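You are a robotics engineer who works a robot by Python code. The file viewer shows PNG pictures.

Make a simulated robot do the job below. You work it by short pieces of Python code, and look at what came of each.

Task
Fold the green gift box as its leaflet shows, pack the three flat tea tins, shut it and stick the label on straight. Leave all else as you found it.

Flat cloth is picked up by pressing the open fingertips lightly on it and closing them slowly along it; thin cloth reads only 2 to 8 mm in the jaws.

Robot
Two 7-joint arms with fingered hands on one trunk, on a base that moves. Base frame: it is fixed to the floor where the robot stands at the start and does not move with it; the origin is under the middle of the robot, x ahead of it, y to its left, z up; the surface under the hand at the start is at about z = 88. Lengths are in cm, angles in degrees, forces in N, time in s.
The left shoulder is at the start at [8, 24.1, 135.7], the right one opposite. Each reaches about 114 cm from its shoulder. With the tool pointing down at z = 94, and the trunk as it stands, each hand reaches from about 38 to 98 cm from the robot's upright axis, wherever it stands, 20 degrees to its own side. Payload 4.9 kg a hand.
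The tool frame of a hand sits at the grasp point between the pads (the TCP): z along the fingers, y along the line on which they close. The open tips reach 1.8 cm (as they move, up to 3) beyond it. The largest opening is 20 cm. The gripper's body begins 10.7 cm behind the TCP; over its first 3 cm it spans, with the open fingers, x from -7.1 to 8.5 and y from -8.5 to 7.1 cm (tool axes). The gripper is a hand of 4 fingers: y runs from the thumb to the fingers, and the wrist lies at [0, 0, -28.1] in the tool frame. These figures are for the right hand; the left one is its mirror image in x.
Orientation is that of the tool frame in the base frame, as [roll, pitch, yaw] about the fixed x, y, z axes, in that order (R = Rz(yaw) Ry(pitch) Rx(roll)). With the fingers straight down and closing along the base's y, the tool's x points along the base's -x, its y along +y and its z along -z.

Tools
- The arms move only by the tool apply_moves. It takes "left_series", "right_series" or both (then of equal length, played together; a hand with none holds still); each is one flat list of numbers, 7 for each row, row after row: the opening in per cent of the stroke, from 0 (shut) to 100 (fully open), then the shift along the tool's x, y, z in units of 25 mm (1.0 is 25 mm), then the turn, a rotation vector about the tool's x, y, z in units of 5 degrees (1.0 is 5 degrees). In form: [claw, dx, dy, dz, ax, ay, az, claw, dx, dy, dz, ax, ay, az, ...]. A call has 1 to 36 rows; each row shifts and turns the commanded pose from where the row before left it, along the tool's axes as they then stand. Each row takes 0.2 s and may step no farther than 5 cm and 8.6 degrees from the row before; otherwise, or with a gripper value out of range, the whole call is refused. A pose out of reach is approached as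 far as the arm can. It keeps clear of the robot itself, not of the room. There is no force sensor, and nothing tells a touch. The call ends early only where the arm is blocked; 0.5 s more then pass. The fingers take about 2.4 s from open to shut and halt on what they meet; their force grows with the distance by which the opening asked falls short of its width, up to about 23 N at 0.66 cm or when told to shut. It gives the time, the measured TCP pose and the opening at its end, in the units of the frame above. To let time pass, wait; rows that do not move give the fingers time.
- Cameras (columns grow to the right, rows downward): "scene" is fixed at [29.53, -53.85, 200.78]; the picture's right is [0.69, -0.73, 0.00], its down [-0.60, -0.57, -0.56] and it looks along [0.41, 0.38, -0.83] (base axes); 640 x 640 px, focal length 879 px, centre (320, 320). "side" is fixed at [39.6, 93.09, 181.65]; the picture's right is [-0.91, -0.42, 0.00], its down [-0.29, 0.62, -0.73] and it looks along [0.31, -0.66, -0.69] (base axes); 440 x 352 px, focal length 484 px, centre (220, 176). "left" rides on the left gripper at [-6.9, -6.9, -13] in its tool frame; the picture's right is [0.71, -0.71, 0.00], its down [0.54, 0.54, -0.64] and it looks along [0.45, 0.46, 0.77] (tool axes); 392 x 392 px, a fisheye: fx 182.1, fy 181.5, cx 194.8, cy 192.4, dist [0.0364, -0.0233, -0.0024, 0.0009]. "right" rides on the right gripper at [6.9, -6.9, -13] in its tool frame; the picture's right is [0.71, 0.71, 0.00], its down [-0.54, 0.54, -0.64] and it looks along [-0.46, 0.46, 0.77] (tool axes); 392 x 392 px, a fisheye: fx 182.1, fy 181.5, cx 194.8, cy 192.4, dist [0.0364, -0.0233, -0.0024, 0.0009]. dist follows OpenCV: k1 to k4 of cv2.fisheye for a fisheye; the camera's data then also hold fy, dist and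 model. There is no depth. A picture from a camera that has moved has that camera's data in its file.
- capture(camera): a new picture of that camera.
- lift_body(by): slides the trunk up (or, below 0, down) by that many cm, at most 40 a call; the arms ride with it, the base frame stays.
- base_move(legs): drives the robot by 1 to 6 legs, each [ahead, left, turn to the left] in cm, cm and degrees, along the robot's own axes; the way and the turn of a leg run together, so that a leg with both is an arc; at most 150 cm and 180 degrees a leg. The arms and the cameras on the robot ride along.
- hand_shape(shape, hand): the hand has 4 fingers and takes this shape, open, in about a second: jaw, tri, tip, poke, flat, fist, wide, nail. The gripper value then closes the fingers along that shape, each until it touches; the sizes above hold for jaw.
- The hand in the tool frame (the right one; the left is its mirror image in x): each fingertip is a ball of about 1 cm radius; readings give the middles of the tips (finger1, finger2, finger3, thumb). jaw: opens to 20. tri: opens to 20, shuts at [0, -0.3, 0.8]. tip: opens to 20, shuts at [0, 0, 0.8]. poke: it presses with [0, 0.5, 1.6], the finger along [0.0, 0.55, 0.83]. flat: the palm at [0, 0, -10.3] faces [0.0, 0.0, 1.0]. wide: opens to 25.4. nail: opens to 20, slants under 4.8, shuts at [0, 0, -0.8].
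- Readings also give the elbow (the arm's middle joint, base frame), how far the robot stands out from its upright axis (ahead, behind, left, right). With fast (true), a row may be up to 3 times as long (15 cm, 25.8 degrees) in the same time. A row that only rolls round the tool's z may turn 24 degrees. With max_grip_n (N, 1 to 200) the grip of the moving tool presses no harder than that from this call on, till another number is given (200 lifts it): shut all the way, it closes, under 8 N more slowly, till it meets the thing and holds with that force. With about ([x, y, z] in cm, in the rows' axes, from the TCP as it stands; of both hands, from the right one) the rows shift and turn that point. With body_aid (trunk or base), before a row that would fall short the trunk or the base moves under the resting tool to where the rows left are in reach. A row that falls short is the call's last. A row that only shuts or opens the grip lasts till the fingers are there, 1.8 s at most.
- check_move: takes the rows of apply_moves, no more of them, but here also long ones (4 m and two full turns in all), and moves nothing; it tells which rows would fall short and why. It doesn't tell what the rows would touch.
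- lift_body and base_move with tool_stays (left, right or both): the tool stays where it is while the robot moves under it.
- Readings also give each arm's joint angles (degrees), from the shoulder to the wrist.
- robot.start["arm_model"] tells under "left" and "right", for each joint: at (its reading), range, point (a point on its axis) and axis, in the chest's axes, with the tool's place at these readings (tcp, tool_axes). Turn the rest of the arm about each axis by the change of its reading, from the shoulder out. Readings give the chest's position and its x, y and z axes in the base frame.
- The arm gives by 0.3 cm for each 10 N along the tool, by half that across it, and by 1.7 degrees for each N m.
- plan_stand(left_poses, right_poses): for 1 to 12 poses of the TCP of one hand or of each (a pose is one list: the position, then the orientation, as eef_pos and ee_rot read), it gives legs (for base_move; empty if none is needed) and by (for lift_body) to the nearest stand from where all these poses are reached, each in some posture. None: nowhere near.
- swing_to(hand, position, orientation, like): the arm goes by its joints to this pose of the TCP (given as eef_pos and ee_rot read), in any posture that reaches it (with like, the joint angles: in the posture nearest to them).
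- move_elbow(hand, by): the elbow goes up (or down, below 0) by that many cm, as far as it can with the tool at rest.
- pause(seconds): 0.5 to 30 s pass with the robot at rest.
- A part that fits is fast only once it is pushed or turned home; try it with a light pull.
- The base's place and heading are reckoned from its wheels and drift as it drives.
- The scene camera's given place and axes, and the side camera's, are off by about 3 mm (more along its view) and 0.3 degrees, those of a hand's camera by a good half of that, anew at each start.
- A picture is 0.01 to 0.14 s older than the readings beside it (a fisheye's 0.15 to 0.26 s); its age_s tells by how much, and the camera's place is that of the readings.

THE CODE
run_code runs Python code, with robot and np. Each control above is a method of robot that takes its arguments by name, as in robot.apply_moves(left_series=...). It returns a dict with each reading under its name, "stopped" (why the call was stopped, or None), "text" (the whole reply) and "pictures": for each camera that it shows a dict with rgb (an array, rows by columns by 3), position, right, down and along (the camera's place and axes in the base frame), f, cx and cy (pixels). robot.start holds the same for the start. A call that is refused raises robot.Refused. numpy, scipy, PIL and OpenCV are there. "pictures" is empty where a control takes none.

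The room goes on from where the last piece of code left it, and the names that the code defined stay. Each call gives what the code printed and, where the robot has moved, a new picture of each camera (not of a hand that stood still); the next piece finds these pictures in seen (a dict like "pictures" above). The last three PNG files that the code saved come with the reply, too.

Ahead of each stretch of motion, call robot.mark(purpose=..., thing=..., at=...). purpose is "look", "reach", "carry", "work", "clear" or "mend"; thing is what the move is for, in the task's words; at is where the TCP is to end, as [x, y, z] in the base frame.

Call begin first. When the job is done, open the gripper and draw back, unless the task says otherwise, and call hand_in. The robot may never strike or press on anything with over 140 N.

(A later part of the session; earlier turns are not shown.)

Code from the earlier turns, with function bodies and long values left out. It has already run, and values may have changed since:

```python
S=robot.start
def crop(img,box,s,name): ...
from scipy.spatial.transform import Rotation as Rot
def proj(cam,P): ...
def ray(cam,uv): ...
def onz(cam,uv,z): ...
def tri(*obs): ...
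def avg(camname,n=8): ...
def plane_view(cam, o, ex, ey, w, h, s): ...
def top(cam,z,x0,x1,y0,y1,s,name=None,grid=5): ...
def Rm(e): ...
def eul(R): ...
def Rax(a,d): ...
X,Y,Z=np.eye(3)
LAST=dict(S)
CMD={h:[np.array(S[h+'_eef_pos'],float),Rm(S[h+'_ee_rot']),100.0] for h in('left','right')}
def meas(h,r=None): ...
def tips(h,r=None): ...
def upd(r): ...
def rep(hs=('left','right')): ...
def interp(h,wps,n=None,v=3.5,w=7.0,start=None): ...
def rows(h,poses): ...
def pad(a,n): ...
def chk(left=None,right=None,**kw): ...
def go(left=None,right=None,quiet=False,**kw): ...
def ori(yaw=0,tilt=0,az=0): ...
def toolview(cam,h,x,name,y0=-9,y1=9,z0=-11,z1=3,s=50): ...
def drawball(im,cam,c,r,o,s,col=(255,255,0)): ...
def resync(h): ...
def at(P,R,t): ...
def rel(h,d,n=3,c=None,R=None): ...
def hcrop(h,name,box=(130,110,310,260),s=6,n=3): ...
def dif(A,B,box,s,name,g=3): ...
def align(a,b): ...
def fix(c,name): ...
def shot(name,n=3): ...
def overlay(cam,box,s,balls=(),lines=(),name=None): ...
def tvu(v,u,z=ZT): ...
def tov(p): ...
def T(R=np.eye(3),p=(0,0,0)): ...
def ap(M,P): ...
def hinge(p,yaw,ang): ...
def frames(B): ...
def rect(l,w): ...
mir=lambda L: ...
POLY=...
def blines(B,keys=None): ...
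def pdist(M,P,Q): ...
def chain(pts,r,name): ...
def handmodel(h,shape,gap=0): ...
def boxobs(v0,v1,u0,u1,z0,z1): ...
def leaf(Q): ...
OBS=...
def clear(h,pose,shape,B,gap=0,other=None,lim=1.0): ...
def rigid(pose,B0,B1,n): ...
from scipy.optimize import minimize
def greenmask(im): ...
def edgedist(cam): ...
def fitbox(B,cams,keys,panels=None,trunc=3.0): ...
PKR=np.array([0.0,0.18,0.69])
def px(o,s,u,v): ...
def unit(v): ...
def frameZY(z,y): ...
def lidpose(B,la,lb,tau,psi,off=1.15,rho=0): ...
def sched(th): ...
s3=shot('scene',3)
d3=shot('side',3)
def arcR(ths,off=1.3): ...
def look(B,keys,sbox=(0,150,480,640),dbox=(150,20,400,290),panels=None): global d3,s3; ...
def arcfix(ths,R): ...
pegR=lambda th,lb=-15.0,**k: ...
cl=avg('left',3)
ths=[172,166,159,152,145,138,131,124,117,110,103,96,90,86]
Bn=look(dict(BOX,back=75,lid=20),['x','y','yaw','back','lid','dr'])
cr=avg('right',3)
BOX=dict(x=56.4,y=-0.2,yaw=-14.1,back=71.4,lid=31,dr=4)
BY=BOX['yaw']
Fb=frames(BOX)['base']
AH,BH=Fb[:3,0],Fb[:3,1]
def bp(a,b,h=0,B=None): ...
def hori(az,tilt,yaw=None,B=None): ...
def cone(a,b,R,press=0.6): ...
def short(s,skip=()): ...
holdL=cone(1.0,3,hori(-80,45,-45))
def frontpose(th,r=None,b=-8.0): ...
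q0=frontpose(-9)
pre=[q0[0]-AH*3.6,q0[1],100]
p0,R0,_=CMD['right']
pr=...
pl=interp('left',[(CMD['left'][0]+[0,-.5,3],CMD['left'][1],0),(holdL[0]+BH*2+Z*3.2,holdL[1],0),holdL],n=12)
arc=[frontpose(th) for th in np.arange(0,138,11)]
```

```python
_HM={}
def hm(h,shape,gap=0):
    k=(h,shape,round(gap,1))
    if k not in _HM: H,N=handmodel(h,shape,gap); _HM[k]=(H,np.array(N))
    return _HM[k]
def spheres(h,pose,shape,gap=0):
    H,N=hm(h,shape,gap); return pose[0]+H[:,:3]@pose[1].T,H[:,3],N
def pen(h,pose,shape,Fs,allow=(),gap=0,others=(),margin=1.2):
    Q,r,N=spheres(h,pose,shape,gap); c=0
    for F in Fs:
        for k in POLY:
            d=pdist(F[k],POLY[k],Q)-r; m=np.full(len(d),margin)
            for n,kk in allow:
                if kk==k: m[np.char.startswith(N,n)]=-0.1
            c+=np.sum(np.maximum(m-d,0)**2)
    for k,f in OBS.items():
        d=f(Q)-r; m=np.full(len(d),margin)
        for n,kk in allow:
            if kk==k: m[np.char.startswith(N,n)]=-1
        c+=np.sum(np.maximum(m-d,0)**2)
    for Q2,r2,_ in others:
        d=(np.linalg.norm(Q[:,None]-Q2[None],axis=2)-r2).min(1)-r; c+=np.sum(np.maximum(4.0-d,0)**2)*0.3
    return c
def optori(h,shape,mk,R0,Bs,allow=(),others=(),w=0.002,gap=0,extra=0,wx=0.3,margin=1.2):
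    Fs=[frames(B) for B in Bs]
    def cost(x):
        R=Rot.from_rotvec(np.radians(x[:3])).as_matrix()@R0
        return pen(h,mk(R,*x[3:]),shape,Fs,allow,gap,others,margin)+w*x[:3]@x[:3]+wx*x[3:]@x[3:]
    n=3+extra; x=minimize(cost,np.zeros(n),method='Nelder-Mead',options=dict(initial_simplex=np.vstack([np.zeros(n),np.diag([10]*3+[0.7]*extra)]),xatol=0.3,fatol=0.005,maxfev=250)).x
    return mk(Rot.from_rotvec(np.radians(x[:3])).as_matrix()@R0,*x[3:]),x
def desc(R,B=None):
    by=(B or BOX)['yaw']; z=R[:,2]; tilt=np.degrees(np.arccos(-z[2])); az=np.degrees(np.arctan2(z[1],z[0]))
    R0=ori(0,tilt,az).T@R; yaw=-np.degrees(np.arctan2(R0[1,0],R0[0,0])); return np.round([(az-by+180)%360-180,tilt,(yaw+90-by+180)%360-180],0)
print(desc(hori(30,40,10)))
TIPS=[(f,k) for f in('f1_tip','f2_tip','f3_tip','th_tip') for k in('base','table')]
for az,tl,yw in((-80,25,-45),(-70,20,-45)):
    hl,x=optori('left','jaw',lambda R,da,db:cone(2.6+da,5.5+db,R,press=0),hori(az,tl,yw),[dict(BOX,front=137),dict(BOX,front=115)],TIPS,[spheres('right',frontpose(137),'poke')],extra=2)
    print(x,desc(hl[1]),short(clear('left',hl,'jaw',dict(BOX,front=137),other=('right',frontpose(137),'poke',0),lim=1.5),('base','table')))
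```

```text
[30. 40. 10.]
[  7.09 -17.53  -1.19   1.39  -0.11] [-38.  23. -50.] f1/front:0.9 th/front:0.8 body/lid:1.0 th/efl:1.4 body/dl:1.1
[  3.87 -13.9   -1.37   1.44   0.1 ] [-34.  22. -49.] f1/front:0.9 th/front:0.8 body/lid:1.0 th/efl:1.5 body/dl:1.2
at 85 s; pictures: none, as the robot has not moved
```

```python
holdL=cone(3.6,5.8,hori(-38,21,-49),press=0.85)
print(short(clear('left',holdL,'jaw',dict(BOX,front=135),lim=1.5),('base','table')))
def frontpose(th,b=-7.5):
    r=np.interp(th,[0,60,135],[6.3,6.1,6.0])
    M=frames(dict(BOX,front=th))['front']; tilt=np.interp(th,[0,45,90,135],[46,40,30,28]); az=np.interp(th,[0,45,90,135],[0,5,25,55]); yaw=np.interp(th,[0,45,135],[0,3,18])
    R=hori(az,tilt,yaw); return [at(ap(M,[r,-b,-1.15]),R,PKR),R,100]
for th in(-7,0,20,45,70,90,110,137):
    print(th,frontpose(th)[0],clear('right',frontpose(th),'poke',dict(BOX,front=max(th,0)),other=('left',holdL,'jaw',0),lim=1.0))
q0=frontpose(-8); pre=[q0[0]-AH*3.2,q0[1],100]
def el(p): return [list(map(float,p[0]))+list(map(float,eul(p[1])))]
r=robot.plan_stand(left_poses=el(holdL),right_poses=el(pre)+el(q0)+el(frontpose(45))+el(frontpose(135))); print(r['text'])
print(LAST['chest position'],LAST['trunk travel left (down, up)'])
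# arm model
AM=S['arm_model']
def fk(h,q,chest=None):
    m=AM[h]; M=np.eye(4); pts=[]
    for i in range(7):
        p=np.array(m['point'][i]); pts.append(ap(M,p)); Rr=Rax(m['axis'][i],q[i]-m['at'][i]); M=M@T(Rr,p-Rr@p)
    C=T(np.array(LAST['chest axes']).T,LAST['chest position'] if chest is None else chest)
    return ap(C@M,m['tcp']),(C@M)[:3,:3]@np.array(m['tool_axes']).T,ap(C,np.array(pts))
for h in('left','right'): p,R,pts=fk(h,LAST[h+'_joint angles']); print(p,meas(h)[0],np.degrees(Rot.from_matrix(R.T@meas(h)[1]).magnitude()),pts[3])
for q in(pre,q0,frontpose(45),frontpose(135)):
    w=q[0]-28.1*q[1][:,2]; print('wrist',w,[round(float(np.linalg.norm(w-np.array([8,-24,135.7+dz]))),1) for dz in(0,8,14)])
```

```text
f1/front:0.3 th/front:0.3 body/lid:1.1 th/efl:0.7 body/dl:1.2
-7 [40.53 -3.95 86.54] f1/front:0.3 f1_tip/front:0.7 f3_tip/front:0.9 th/front:0.2 th_tip/front:0.2 f3/efr:0.6 f3_tip/efr:1.0
0 [40.35 -3.9  87.3 ] f1/front:0.9 th/front:0.0 th_tip/front:-0.4
20 [40.41 -3.94 89.53] th/front:0.4 th_tip/front:-0.1
45 [41.49 -4.23 92.05] th/front:0.9 th_tip/front:-0.0
70 [43.46 -4.81 93.89] th_tip/front:-0.0
90 [45.46 -5.36 94.67] th_tip/front:-0.0 f3/efr:1.0
110 [47.55 -5.96 94.69] th_tip/front:-0.0 f3/efr:0.7
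137 [50.15 -6.68 93.57] th_tip/front:-0.0 f3/efr:0.6
legs: []
by: 0.0
[0.36, -0.09, 135.78] [-37.5, 46.5]
[62.75 22.05 90.77] [63.18 22.02 90.34] 0.27756027055809107 [ 40.64  52.45 147.24]
[ 61.84 -18.16 104.52] [ 62.27 -18.24 104.22] 0.2532342887855817 [ 14.58 -54.98 103.94]
wrist [ 17.86   1.75 105.95] [40.6, 46.7, 51.7]
wrist [ 20.96   0.97 105.95] [40.9, 47.1, 52.0]
wrist [ 23.65  -1.38 113.57] [35.3, 40.8, 45.4]
wrist [ 40.01 -15.27 118.51] [37.4, 41.7, 45.5]
at 85 s; pictures: scene, side
```

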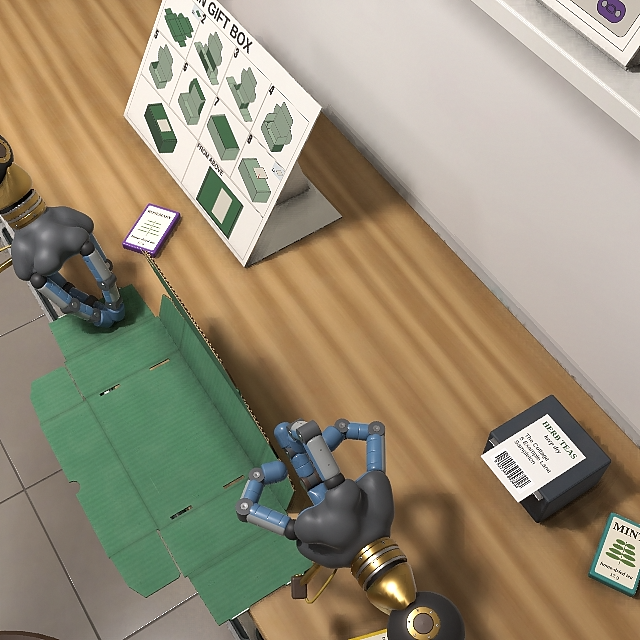

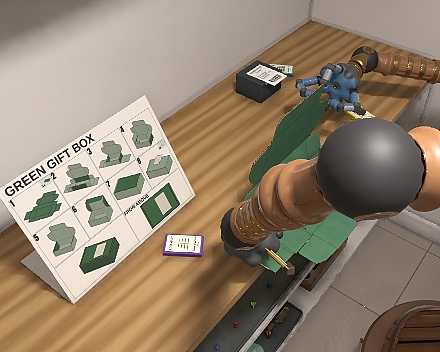

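```python
robot.mark(purpose='reach',thing='front wall of the green gift box',at=list(frontpose(-8)[0]))
r=upd(robot.lift_body(by=10)); print(r['text'][-330:])
for h in CMD: resync(h)
rep()
def frontpose(th,b=-7.8):
    r=np.interp(th,[0,60,135],[6.3,6.1,6.0])
    M=frames(dict(BOX,front=th))['front']; tilt=np.interp(th,[0,45,90,135],[43,38,30,28]); az=np.interp(th,[0,45,90,135],[4,8,25,55]); yaw=np.interp(th,[0,45,135],[2,4,18])
    R=hori(az,tilt,yaw); return [at(ap(M,[r,-b,-1.15]),R,PKR),R,100]
q0=frontpose(-5); pre=[q0[0]-AH*3.0-Z*0.3,q0[1],100]
p0,R0,_=CMD['right']
pr=interp('right',[(p0-BH*3-AH*2-Z*2,R0,100),(at(bp(-8,-17,12),hori(45,52),PKR),hori(45,52),100),(pre[0]+[-0.8,-1,4],hori(8,43),100),pre,q0],n=20)
print([clear('right',q,'poke',BOX,other=('left',holdL,'jaw',0),lim=0.7) for q in pr])
pl=interp('left',[(holdL[0]+BH*4-AH*2+Z*9,holdL[1],0),(holdL[0]+Z*3-AH*.5,holdL[1],0),holdL],n=13)
print([short(clear('left',q,'jaw',BOX,lim=0.8),('table',)) for q in pl])
arc=[frontpose(th) for th in np.arange(0,138,11)]
chk(pl,pr+arc)
```

```text
angles: [85.2, 45.1, -94.5, 104.0, 127.3, -58.5, -80.4]
right_elbow: [15.02, -55.13, 113.83]
trunk travel left (down, up): [-47.5, 36.5]
robot x, y, heading: [0.25, -0.18, -0.2]
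stands out: [71.6, 30.0, 61.5, 64.0]
chest position: [0.61, -0.04, 145.67]
chest axes: [[1.0, 0.0, -0.0043], [0.0, 1.0, 0.0001], [0.0043, -0.0001, 1.0]]
t 86.7 stopped None
left jaw p [63.32 22.01 99.72] err [0. 0. 0.] rerr [0. 0. 0.] gap 0.02 q [43.7, 108.5, -145.0, 105.3, 2.4, 19.8, 84.4] elb [41.05, 52.28, 156.67]
   tips tool [[-0.93, 0.1, 0.97], [0.06, 1.17, 1.08], [0.87, 0.12, 0.85], [-0.01, -0.95, 0.8]]
   tips base [[62.59, 21.04, 99.14], [63.92, 20.55, 99.49], [64.24, 21.74, 98.96], [63.02, 22.24, 98.54]]
right poke p [ 62.49 -17.99 114.08] err [0. 0. 0.] rerr [0. 0. 0.] gap 0.02 q [85.2, 45.1, -94.5, 104.0, 127.3, -58.5, -80.4] elb [15.02, -55.13, 113.83]
   tips tool [[3.42, 0.01, -3.84], [0.03, 3.42, -3.87], [-3.44, 0.0, -3.8], [-0.02, -0.01, 0.75]]
   tips base [[58.22, -20.85, 114.31], [61.54, -21.53, 117.72], [64.88, -22.52, 114.3], [62.7, -17.27, 114.03]]
['', '', '', '', '', '', '', '', '', '', '', '', '', '', '', '', '', '', '', 'f1/front:0.7 th/front:-0.0 th_tip/front:-0.1 f3/efr:0.4']
['', '', '', '', '', '', '', '', '', '', '', 'f1_tip/base:0.6 f3_tip/base:0.7 th_tip/base:0.3', 'f1_tip/base:-0.4 f2_tip/base:-0.0 f3_tip/base:-0.3 th_tip/base:-0.7']
right hand would fall short: row 12, 13, 14, 15, 16, 17, 18, 23, 24, 25, 26 (row 12: joint 3, 4 at its end (1 is at the shoulder); short by 2.3 cm and 6.0 degrees; another posture of the arm reaches the last pose; with body_aid the robot looks for a place from which the rows are in reach)
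left fingertips at the last pose, as now bent (base frame): [[60.5, 4.0, 88.9], [61.7, 3.5, 89.2], [62.1, 4.9, 89.1], [60.8, 5.3, 88.8]]
right fingertips at the last pose, as now bent (base frame): [[47.6, -4.9, 98.3], [51.1, -8.1, 98.7], [48.4, -11.4, 96.4], [49.7, -6.7, 93.3]]
at 87 s; pictures: scene, right, left, side
```

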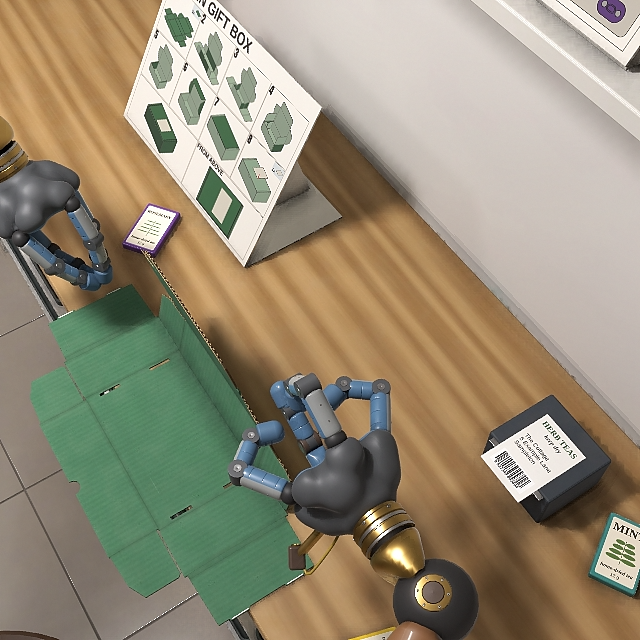

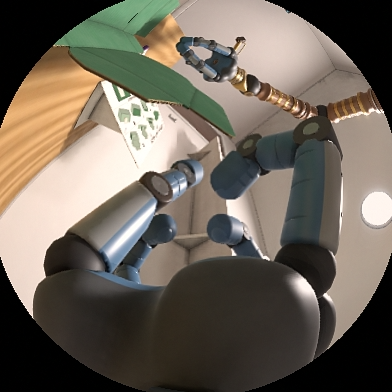

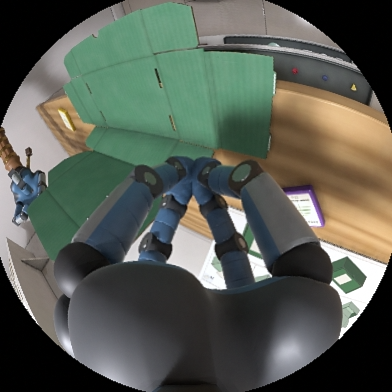

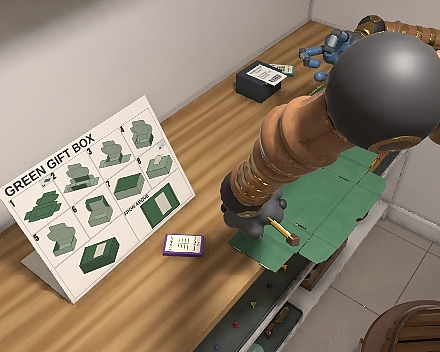

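```python
def mkfront(t0,az0):
    def f(th,b=-7.8):
        r=np.interp(th,[0,60,135],[6.4,6.1,6.0])
        M=frames(dict(BOX,front=th))['front']; tilt=np.interp(th,[0,45,90,135],[t0,t0-3,26,28]); az=np.interp(th,[0,45,90,135],[az0,az0+5,30,55]); yaw=np.interp(th,[0,45,135],[az0/3,az0/2,18])
        R=hori(az,tilt,yaw); return [at(ap(M,[r,-b,-1.15]),R,PKR),R,100]
    return f
for t0,az0 in((34,10),(28,10),(22,10)):
    fp=mkfront(t0,az0); q0=fp(-5); pre=[q0[0]-AH*3.0-Z*0.3,q0[1],100]
    pr=interp('right',[(p0-BH*3-AH*1-Z*4,hori(80,72),100),(at(bp(-7,-16,11),hori(50,36),PKR),hori(50,36),100),(pre[0]+[-0.3,-1,4],q0[1],100),pre,q0],n=20)
    arc=[fp(th) for th in np.arange(0,138,11)]
    print(t0,[clear('right',fp(th),'poke',dict(BOX,front=max(th,0)),lim=0.7) for th in(-5,0,20,45,90)]); chk(pl,pr+arc)
```

```text
34 ['th/front:-0.2 th_tip/front:-0.3 f3/efr:0.0 f3_tip/efr:0.5', 'th/front:-0.2 th_tip/front:-0.7 f3/efr:0.5', 'th/front:0.1 th_tip/front:-0.2 f3/efr:0.5', 'th/front:0.7 th_tip/front:-0.0 f3/efr:0.6', 'th_tip/front:-0.0']
right hand would fall short: row 12, 13 (row 12: joint 4 at its end (1 is at the shoulder); short by 1.2 cm and 3.0 degrees; another posture of the arm reaches the last pose; with body_aid the robot looks for a place from which the rows are in reach)
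left fingertips at the last pose, as now bent (base frame): [[60.5, 4.0, 88.9], [61.7, 3.5, 89.2], [62.1, 4.9, 89.1], [60.8, 5.3, 88.8]]
right fingertips at the last pose, as now bent (base frame): [[47.7, -4.9, 98.3], [51.2, -8.1, 98.7], [48.5, -11.4, 96.4], [49.8, -6.7, 93.3]]
28 ['th/front:-0.4 th_tip/front:-0.5 f3/efr:0.1 f3_tip/efr:0.5', 'th/front:-0.2 th_tip/front:-0.8 f3/efr:0.6', 'th/front:-0.0 th_tip/front:-0.4 f3/efr:0.5', 'th/front:0.5 th_tip/front:0.0 f3/efr:0.6', 'th_tip/front:-0.0']
right hand would fall short: row 12 (row 12: joint 4 at its end (1 is at the shoulder); short by 1.1 cm and 3.0 degrees; another posture of the arm reaches the last pose; with body_aid the robot looks for a place from which the rows are in reach)
left fingertips at the last pose, as now bent (base frame): [[60.5, 4.0, 88.9], [61.7, 3.5, 89.2], [62.1, 4.9, 89.1], [60.8, 5.3, 88.8]]
right fingertips at the last pose, as now bent (base frame): [[47.7, -4.9, 98.3], [51.2, -8.1, 98.7], [48.5, -11.5, 96.4], [49.7, -6.7, 93.3]]
22 ['th/front:-0.6 th_tip/front:-0.6 f3/efr:0.2 f3_tip/efr:0.6', 'th/front:-0.3 th_tip/front:-0.9', 'th/front:-0.1 th_tip/front:-0.6 f3/efr:0.6', 'th/front:0.3 th_tip/front:-0.1 f3/efr:0.7', 'th_tip/front:-0.0']
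every row is in reach
left fingertips at the last pose, as now bent (base frame): [[60.5, 4.0, 88.9], [61.7, 3.5, 89.2], [62.1, 4.9, 89.1], [60.8, 5.3, 88.8]]
right fingertips at the last pose, as now bent (base frame): [[47.7, -4.9, 98.3], [51.2, -8.1, 98.7], [48.5, -11.5, 96.4], [49.7, -6.8, 93.3]]
at 87 s; pictures: scene, side
```

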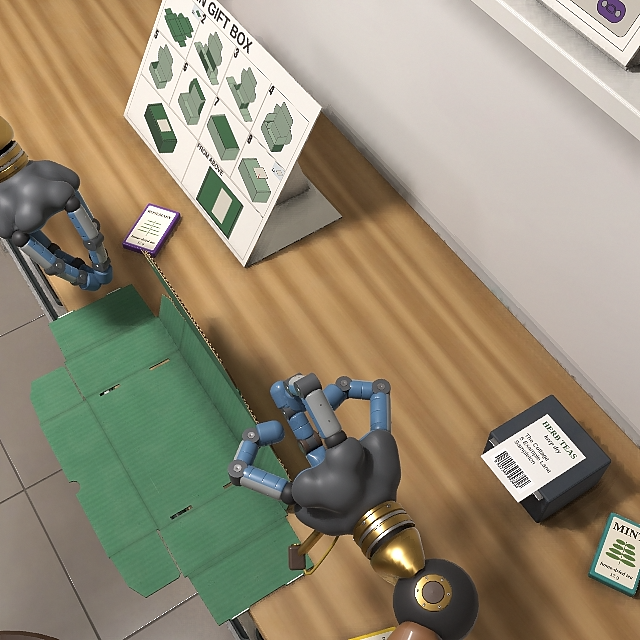

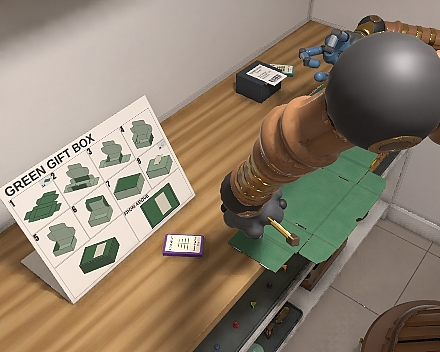

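```python
frontpose=mkfront(33,6); q0=frontpose(-7); pre=[q0[0]-AH*2.8-Z*0.2,q0[1],100]
pr=interp('right',[(p0-BH*3-AH*1-Z*6,hori(80,70),100),(at(bp(-8,-16,6),hori(40,36),PKR),hori(40,36),100),(at(bp(-16.6,-10,3),q0[1],PKR),q0[1],100),pre,q0],n=21)
print([clear('right',q,'poke',BOX,other=('left',holdL,'jaw',0),lim=0.6) for q in pr])
arc=[frontpose(th) for th in np.arange(0,138,11)]
r=chk(pl,pr+arc)
if 'every row' in r['text']:
    r=go(pl,pr)
    Bn=look(BOX,['x','y','yaw','back','lid','front'])
```

```text
['', '', '', '', 'th_tip/dr:-0.1', '', '', '', '', '', '', '', '', '', '', '', '', '', '', '', 'f1/front:0.5 th/front:-0.2 th_tip/front:-0.1 f3/efr:0.1 f3_tip/efr:0.5']
every row is in reach
left fingertips at the last pose, as now bent (base frame): [[60.5, 4.0, 88.9], [61.7, 3.5, 89.2], [62.1, 4.9, 89.1], [60.8, 5.3, 88.8]]
right fingertips at the last pose, as now bent (base frame): [[47.7, -4.9, 98.3], [51.2, -8.1, 98.7], [48.5, -11.4, 96.4], [49.7, -6.7, 93.3]]
t 96.3 stopped None
left jaw p [60.94  5.01 90.34] err [-0.17  0.21  0.72] rerr [-0.41  0.03 -0.14] gap 0.02 q [54.5, 33.0, -90.9, 110.5, -143.6, 85.3, 164.7] elb [25.88, 41.4, 108.24]
   tips tool [[-0.88, 0.09, 0.95], [0.06, 1.17, 1.08], [0.89, 0.05, 1.06], [0.0, -0.8, 0.86]]
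   tips base [[60.41, 4.25, 89.43], [61.71, 3.74, 89.76], [61.98, 5.07, 89.43], [60.8, 5.43, 89.25]]
right poke p [40.26 -4.4  86.83] err [-0.19 -0.12  0.17] rerr [ 0.23 -0.01  0.16] gap 0.02 q [67.2, 33.2, -142.0, 128.7, -13.5, -99.5, 89.4] elb [18.88, -43.11, 106.68]
   tips tool [[3.42, 0.01, -3.84], [0.03, 3.42, -3.87], [-3.44, 0.0, -3.8], [-0.02, -0.01, 0.75]]
   tips base [[38.87, -0.77, 90.2], [40.98, -4.73, 91.93], [37.54, -7.5, 89.87], [40.65, -4.47, 86.19]]
{'x': 56.38, 'y': -0.29, 'yaw': -14.02, 'back': 70.92, 'lid': 31.43, 'dr': 4, 'front': 3.89}
at 96 s; pictures: scene, right, left, side, a.png, b.png
```

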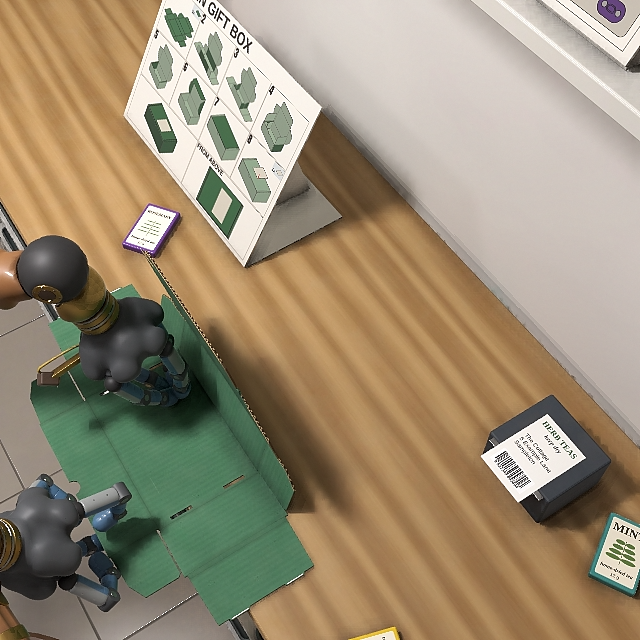

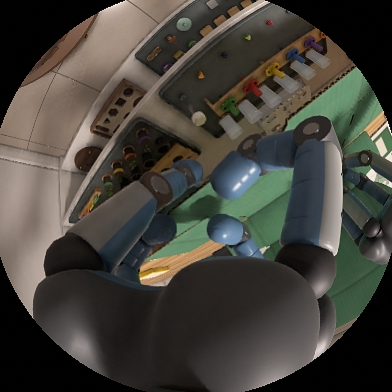

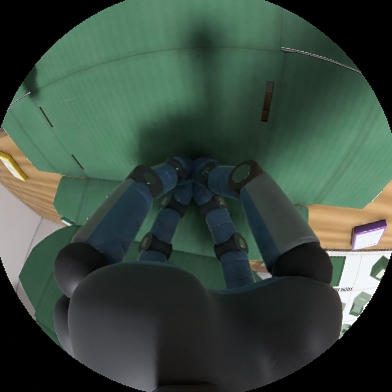

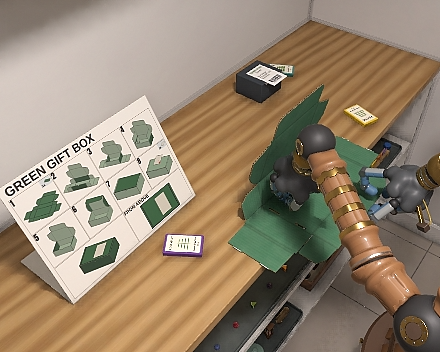

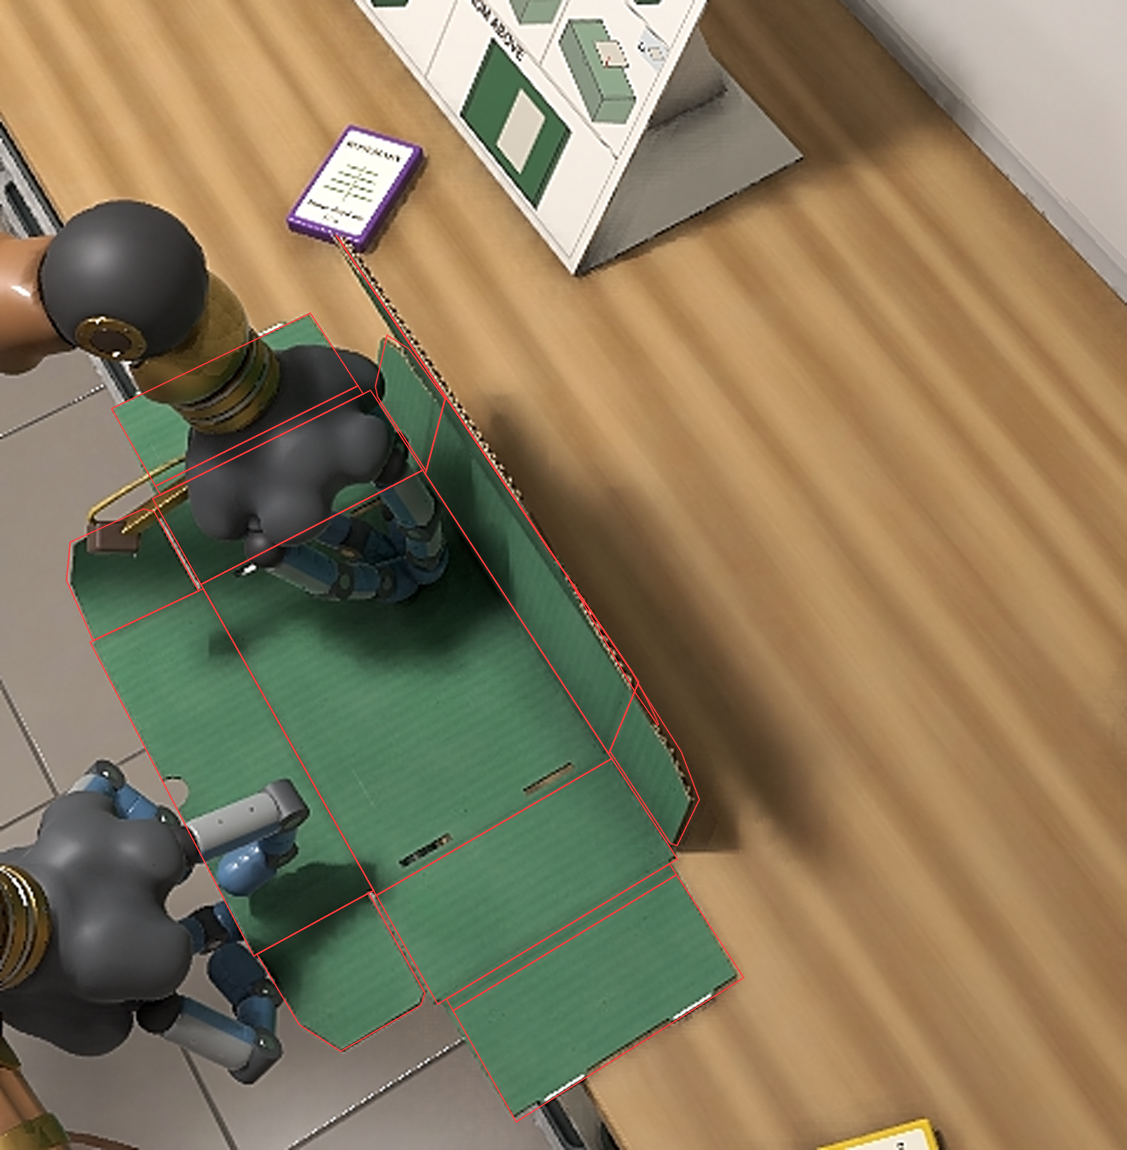

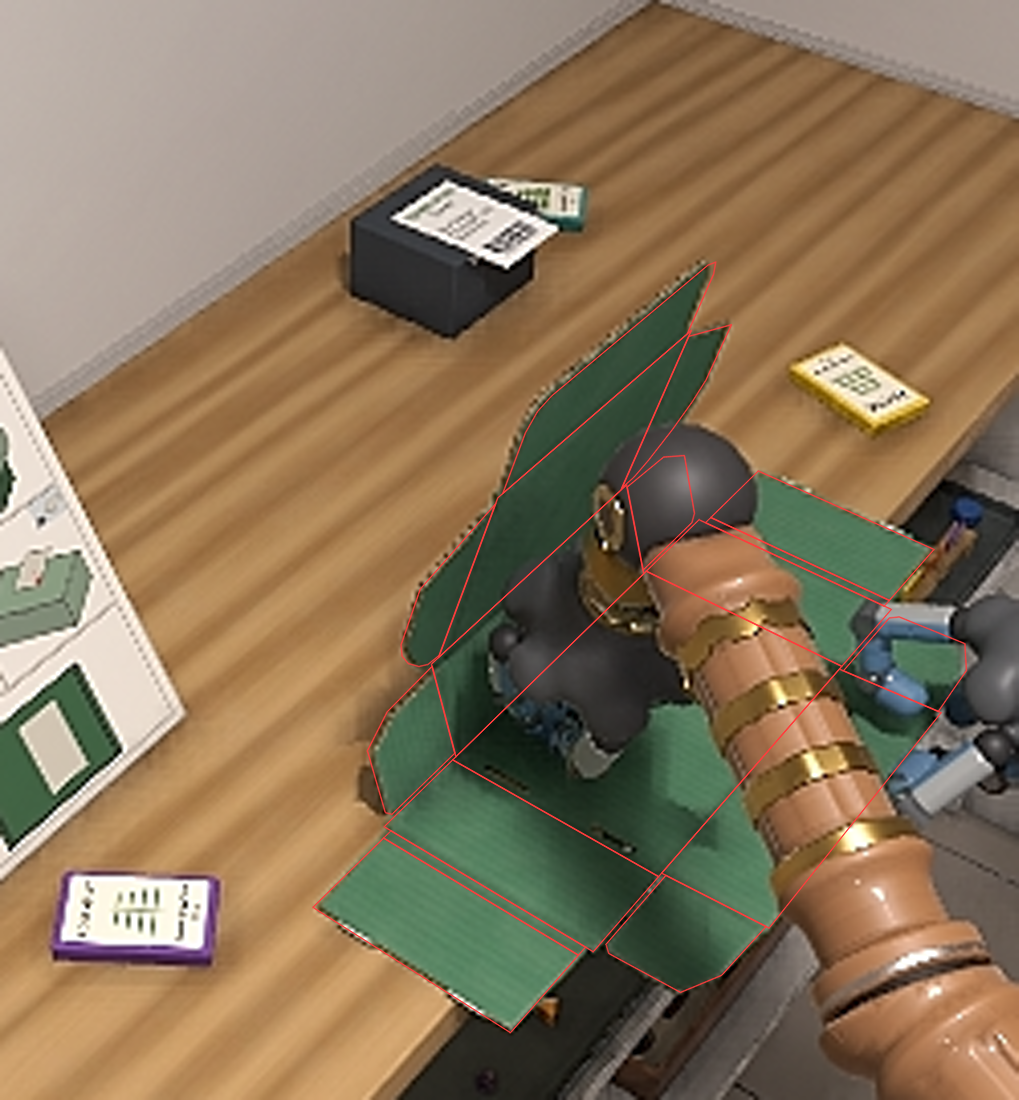

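```python
cs=[short(clear('left',meas('left'),'jaw',dict(BOX,front=f),lim=1.0),('base','table')) for f in(60,80,95,110,120,128,135)]; print(cs)
if not any(cs[:5]):
    robot.mark(purpose='work',thing='front wall of the green gift box',at=list(frontpose(135)[0]))
    r=go(right=[frontpose(th) for th in [-3,3,11,20,30,41,52,63,74,85,96,107,117,125,130]]); rep(['left'])
    Bn=look(dict(BOX,front=130),['x','y','yaw','front'])
```

```text
['', '', '', '', '', 'f1/front:0.8 th/front:0.8', 'f1/front:0.6 th/front:0.4 th/efl:0.9']
t 99.8 stopped None
right poke p [49.36 -6.83 94.36] err [-0.1  -0.03  0.38] rerr [0.06 0.13 0.24] gap 0.02 q [74.4, 42.1, -119.5, 133.5, 25.3, -80.6, 60.6] elb [19.47, -50.63, 111.27]
   tips tool [[3.42, 0.01, -3.84], [0.03, 3.42, -3.87], [-3.44, 0.0, -3.8], [0.12, 0.39, 0.64]]
   tips base [[47.6, -4.67, 98.68], [51.11, -7.93, 99.09], [48.35, -11.22, 96.8], [49.94, -6.53, 93.97]]
t 99.8 stopped None
left jaw p [61.17  5.   90.3 ] err [0.06 0.2  0.68] rerr [-0.45 -0.33  0.05] gap 0.02 q [54.6, 32.9, -91.0, 110.5, -143.9, 85.0, 164.7] elb [25.45, 41.72, 108.29]
   tips tool [[-0.74, 0.13, 0.93], [0.06, 1.17, 1.08], [0.89, 0.05, 1.06], [-0.03, -0.85, 0.73]]
   tips base [[60.78, 4.28, 89.43], [61.95, 3.74, 89.72], [62.22, 5.06, 89.39], [60.96, 5.49, 89.31]]
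{'x': 56.84, 'y': -0.55, 'yaw': -10.34, 'back': 71.4, 'lid': 31, 'dr': 4, 'front': 118.83}
at 100 s; pictures: scene, right, side, a.png, b.png
```

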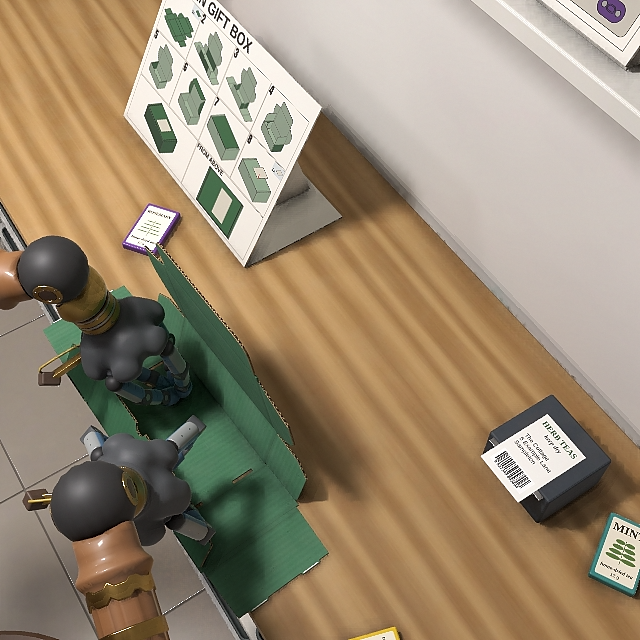

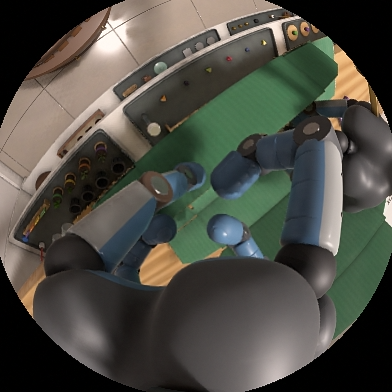

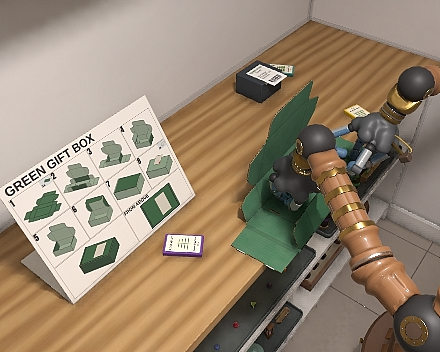

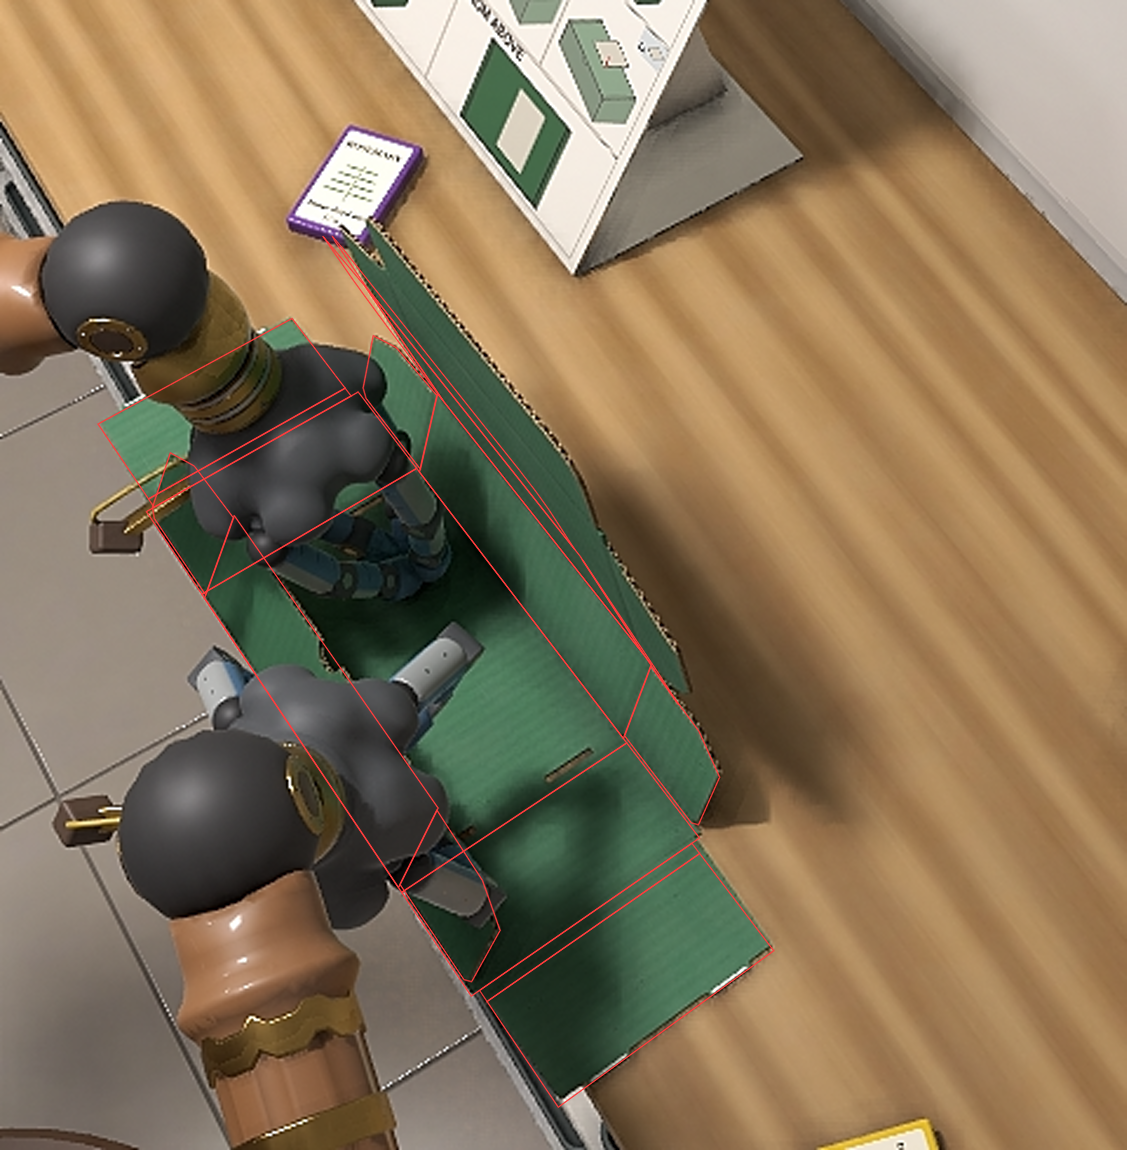

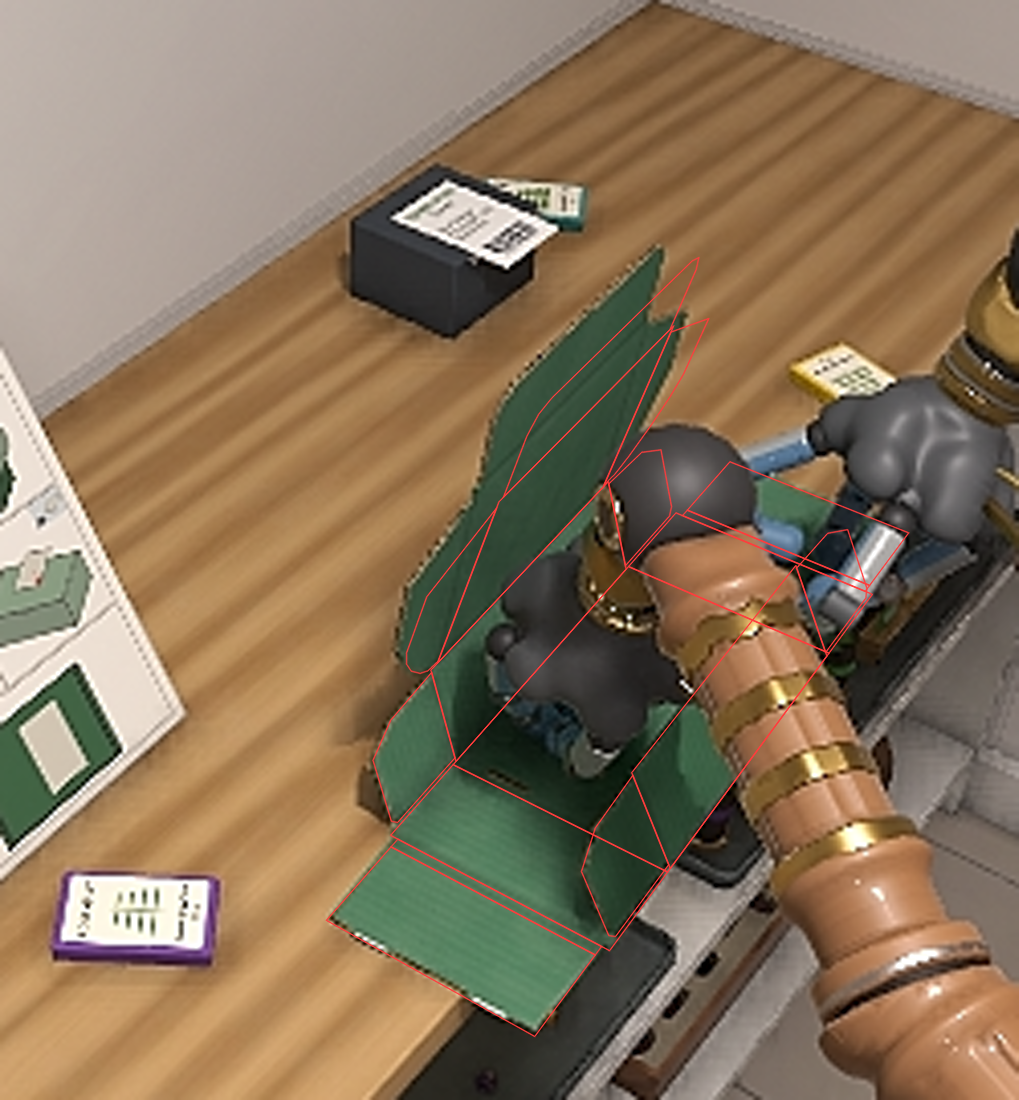

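```python
def setbox(**k):
    global BY,Fb,AH,BH
    BOX.update(k); BY=BOX['yaw']; Fb=frames(BOX)['base']; AH,BH=Fb[:3,0],Fb[:3,1]
Bn=fitbox(dict(Bn,lid=25),[s3,d3],['back','lid']); print(Bn)
setbox(x=56.84,y=-0.55,yaw=-10.34,back=Bn['back'],lid=Bn['lid'])
Rk=CMD['right'][1]
print(ap(np.linalg.inv(frames(dict(BOX,front=119))['front']),tips('right')[3]))
def fp2(th,r): return [at(ap(frames(dict(BOX,front=th))['front'],[r,7.8,-1.15]),Rk,PKR),Rk,100]
r=go(right=[fp2(127,6.0),fp2(131,5.9),fp2(135,5.8),fp2(139,5.7),fp2(141,5.7)]); rep(['left'])
Bn=look(dict(BOX,front=133),['x','y','yaw','front'])
print(ap(np.linalg.inv(frames(Bn)['front']),tips('right')[3]))
```

```text
{'x': 56.84, 'y': -0.55, 'yaw': -10.34, 'back': 71.02, 'lid': 26.25, 'dr': 4, 'front': 118.83}
[ 6.12  7.12 -1.08]
t 101.2 stopped None
right poke p [50.67 -7.59 93.48] err [-0.38  0.11  0.36] rerr [0.26 0.15 0.34] gap 0.02 q [74.5, 42.6, -118.4, 131.3, 26.8, -78.5, 58.9] elb [19.09, -50.81, 111.47]
   tips tool [[3.42, 0.01, -3.84], [0.03, 3.42, -3.87], [-3.44, 0.0, -3.8], [0.0, -0.02, 0.71]]
   tips base [[48.91, -5.45, 97.81], [52.43, -8.7, 98.21], [49.67, -11.99, 95.9], [50.91, -7.38, 92.84]]
t 101.2 stopped None
left jaw p [61.17  5.   90.3 ] err [0.06 0.2  0.68] rerr [-0.45 -0.33  0.05] gap 0.02 q [54.6, 32.9, -90.9, 110.4, -143.9, 84.9, 164.7] elb [25.45, 41.72, 108.29]
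   tips tool [[-0.74, 0.13, 0.93], [0.06, 1.17, 1.08], [0.89, 0.05, 1.06], [-0.03, -0.85, 0.73]]
   tips base [[60.78, 4.28, 89.43], [61.95, 3.74, 89.72], [62.22, 5.06, 89.39], [60.96, 5.49, 89.31]]
{'x': 56.89, 'y': -0.38, 'yaw': -10.01, 'back': 71.02, 'lid': 26.25, 'dr': 4, 'front': 137.89}
[ 5.46  7.93 -1.46]
at 101 s; pictures: scene, right, side, a.png, b.png
```

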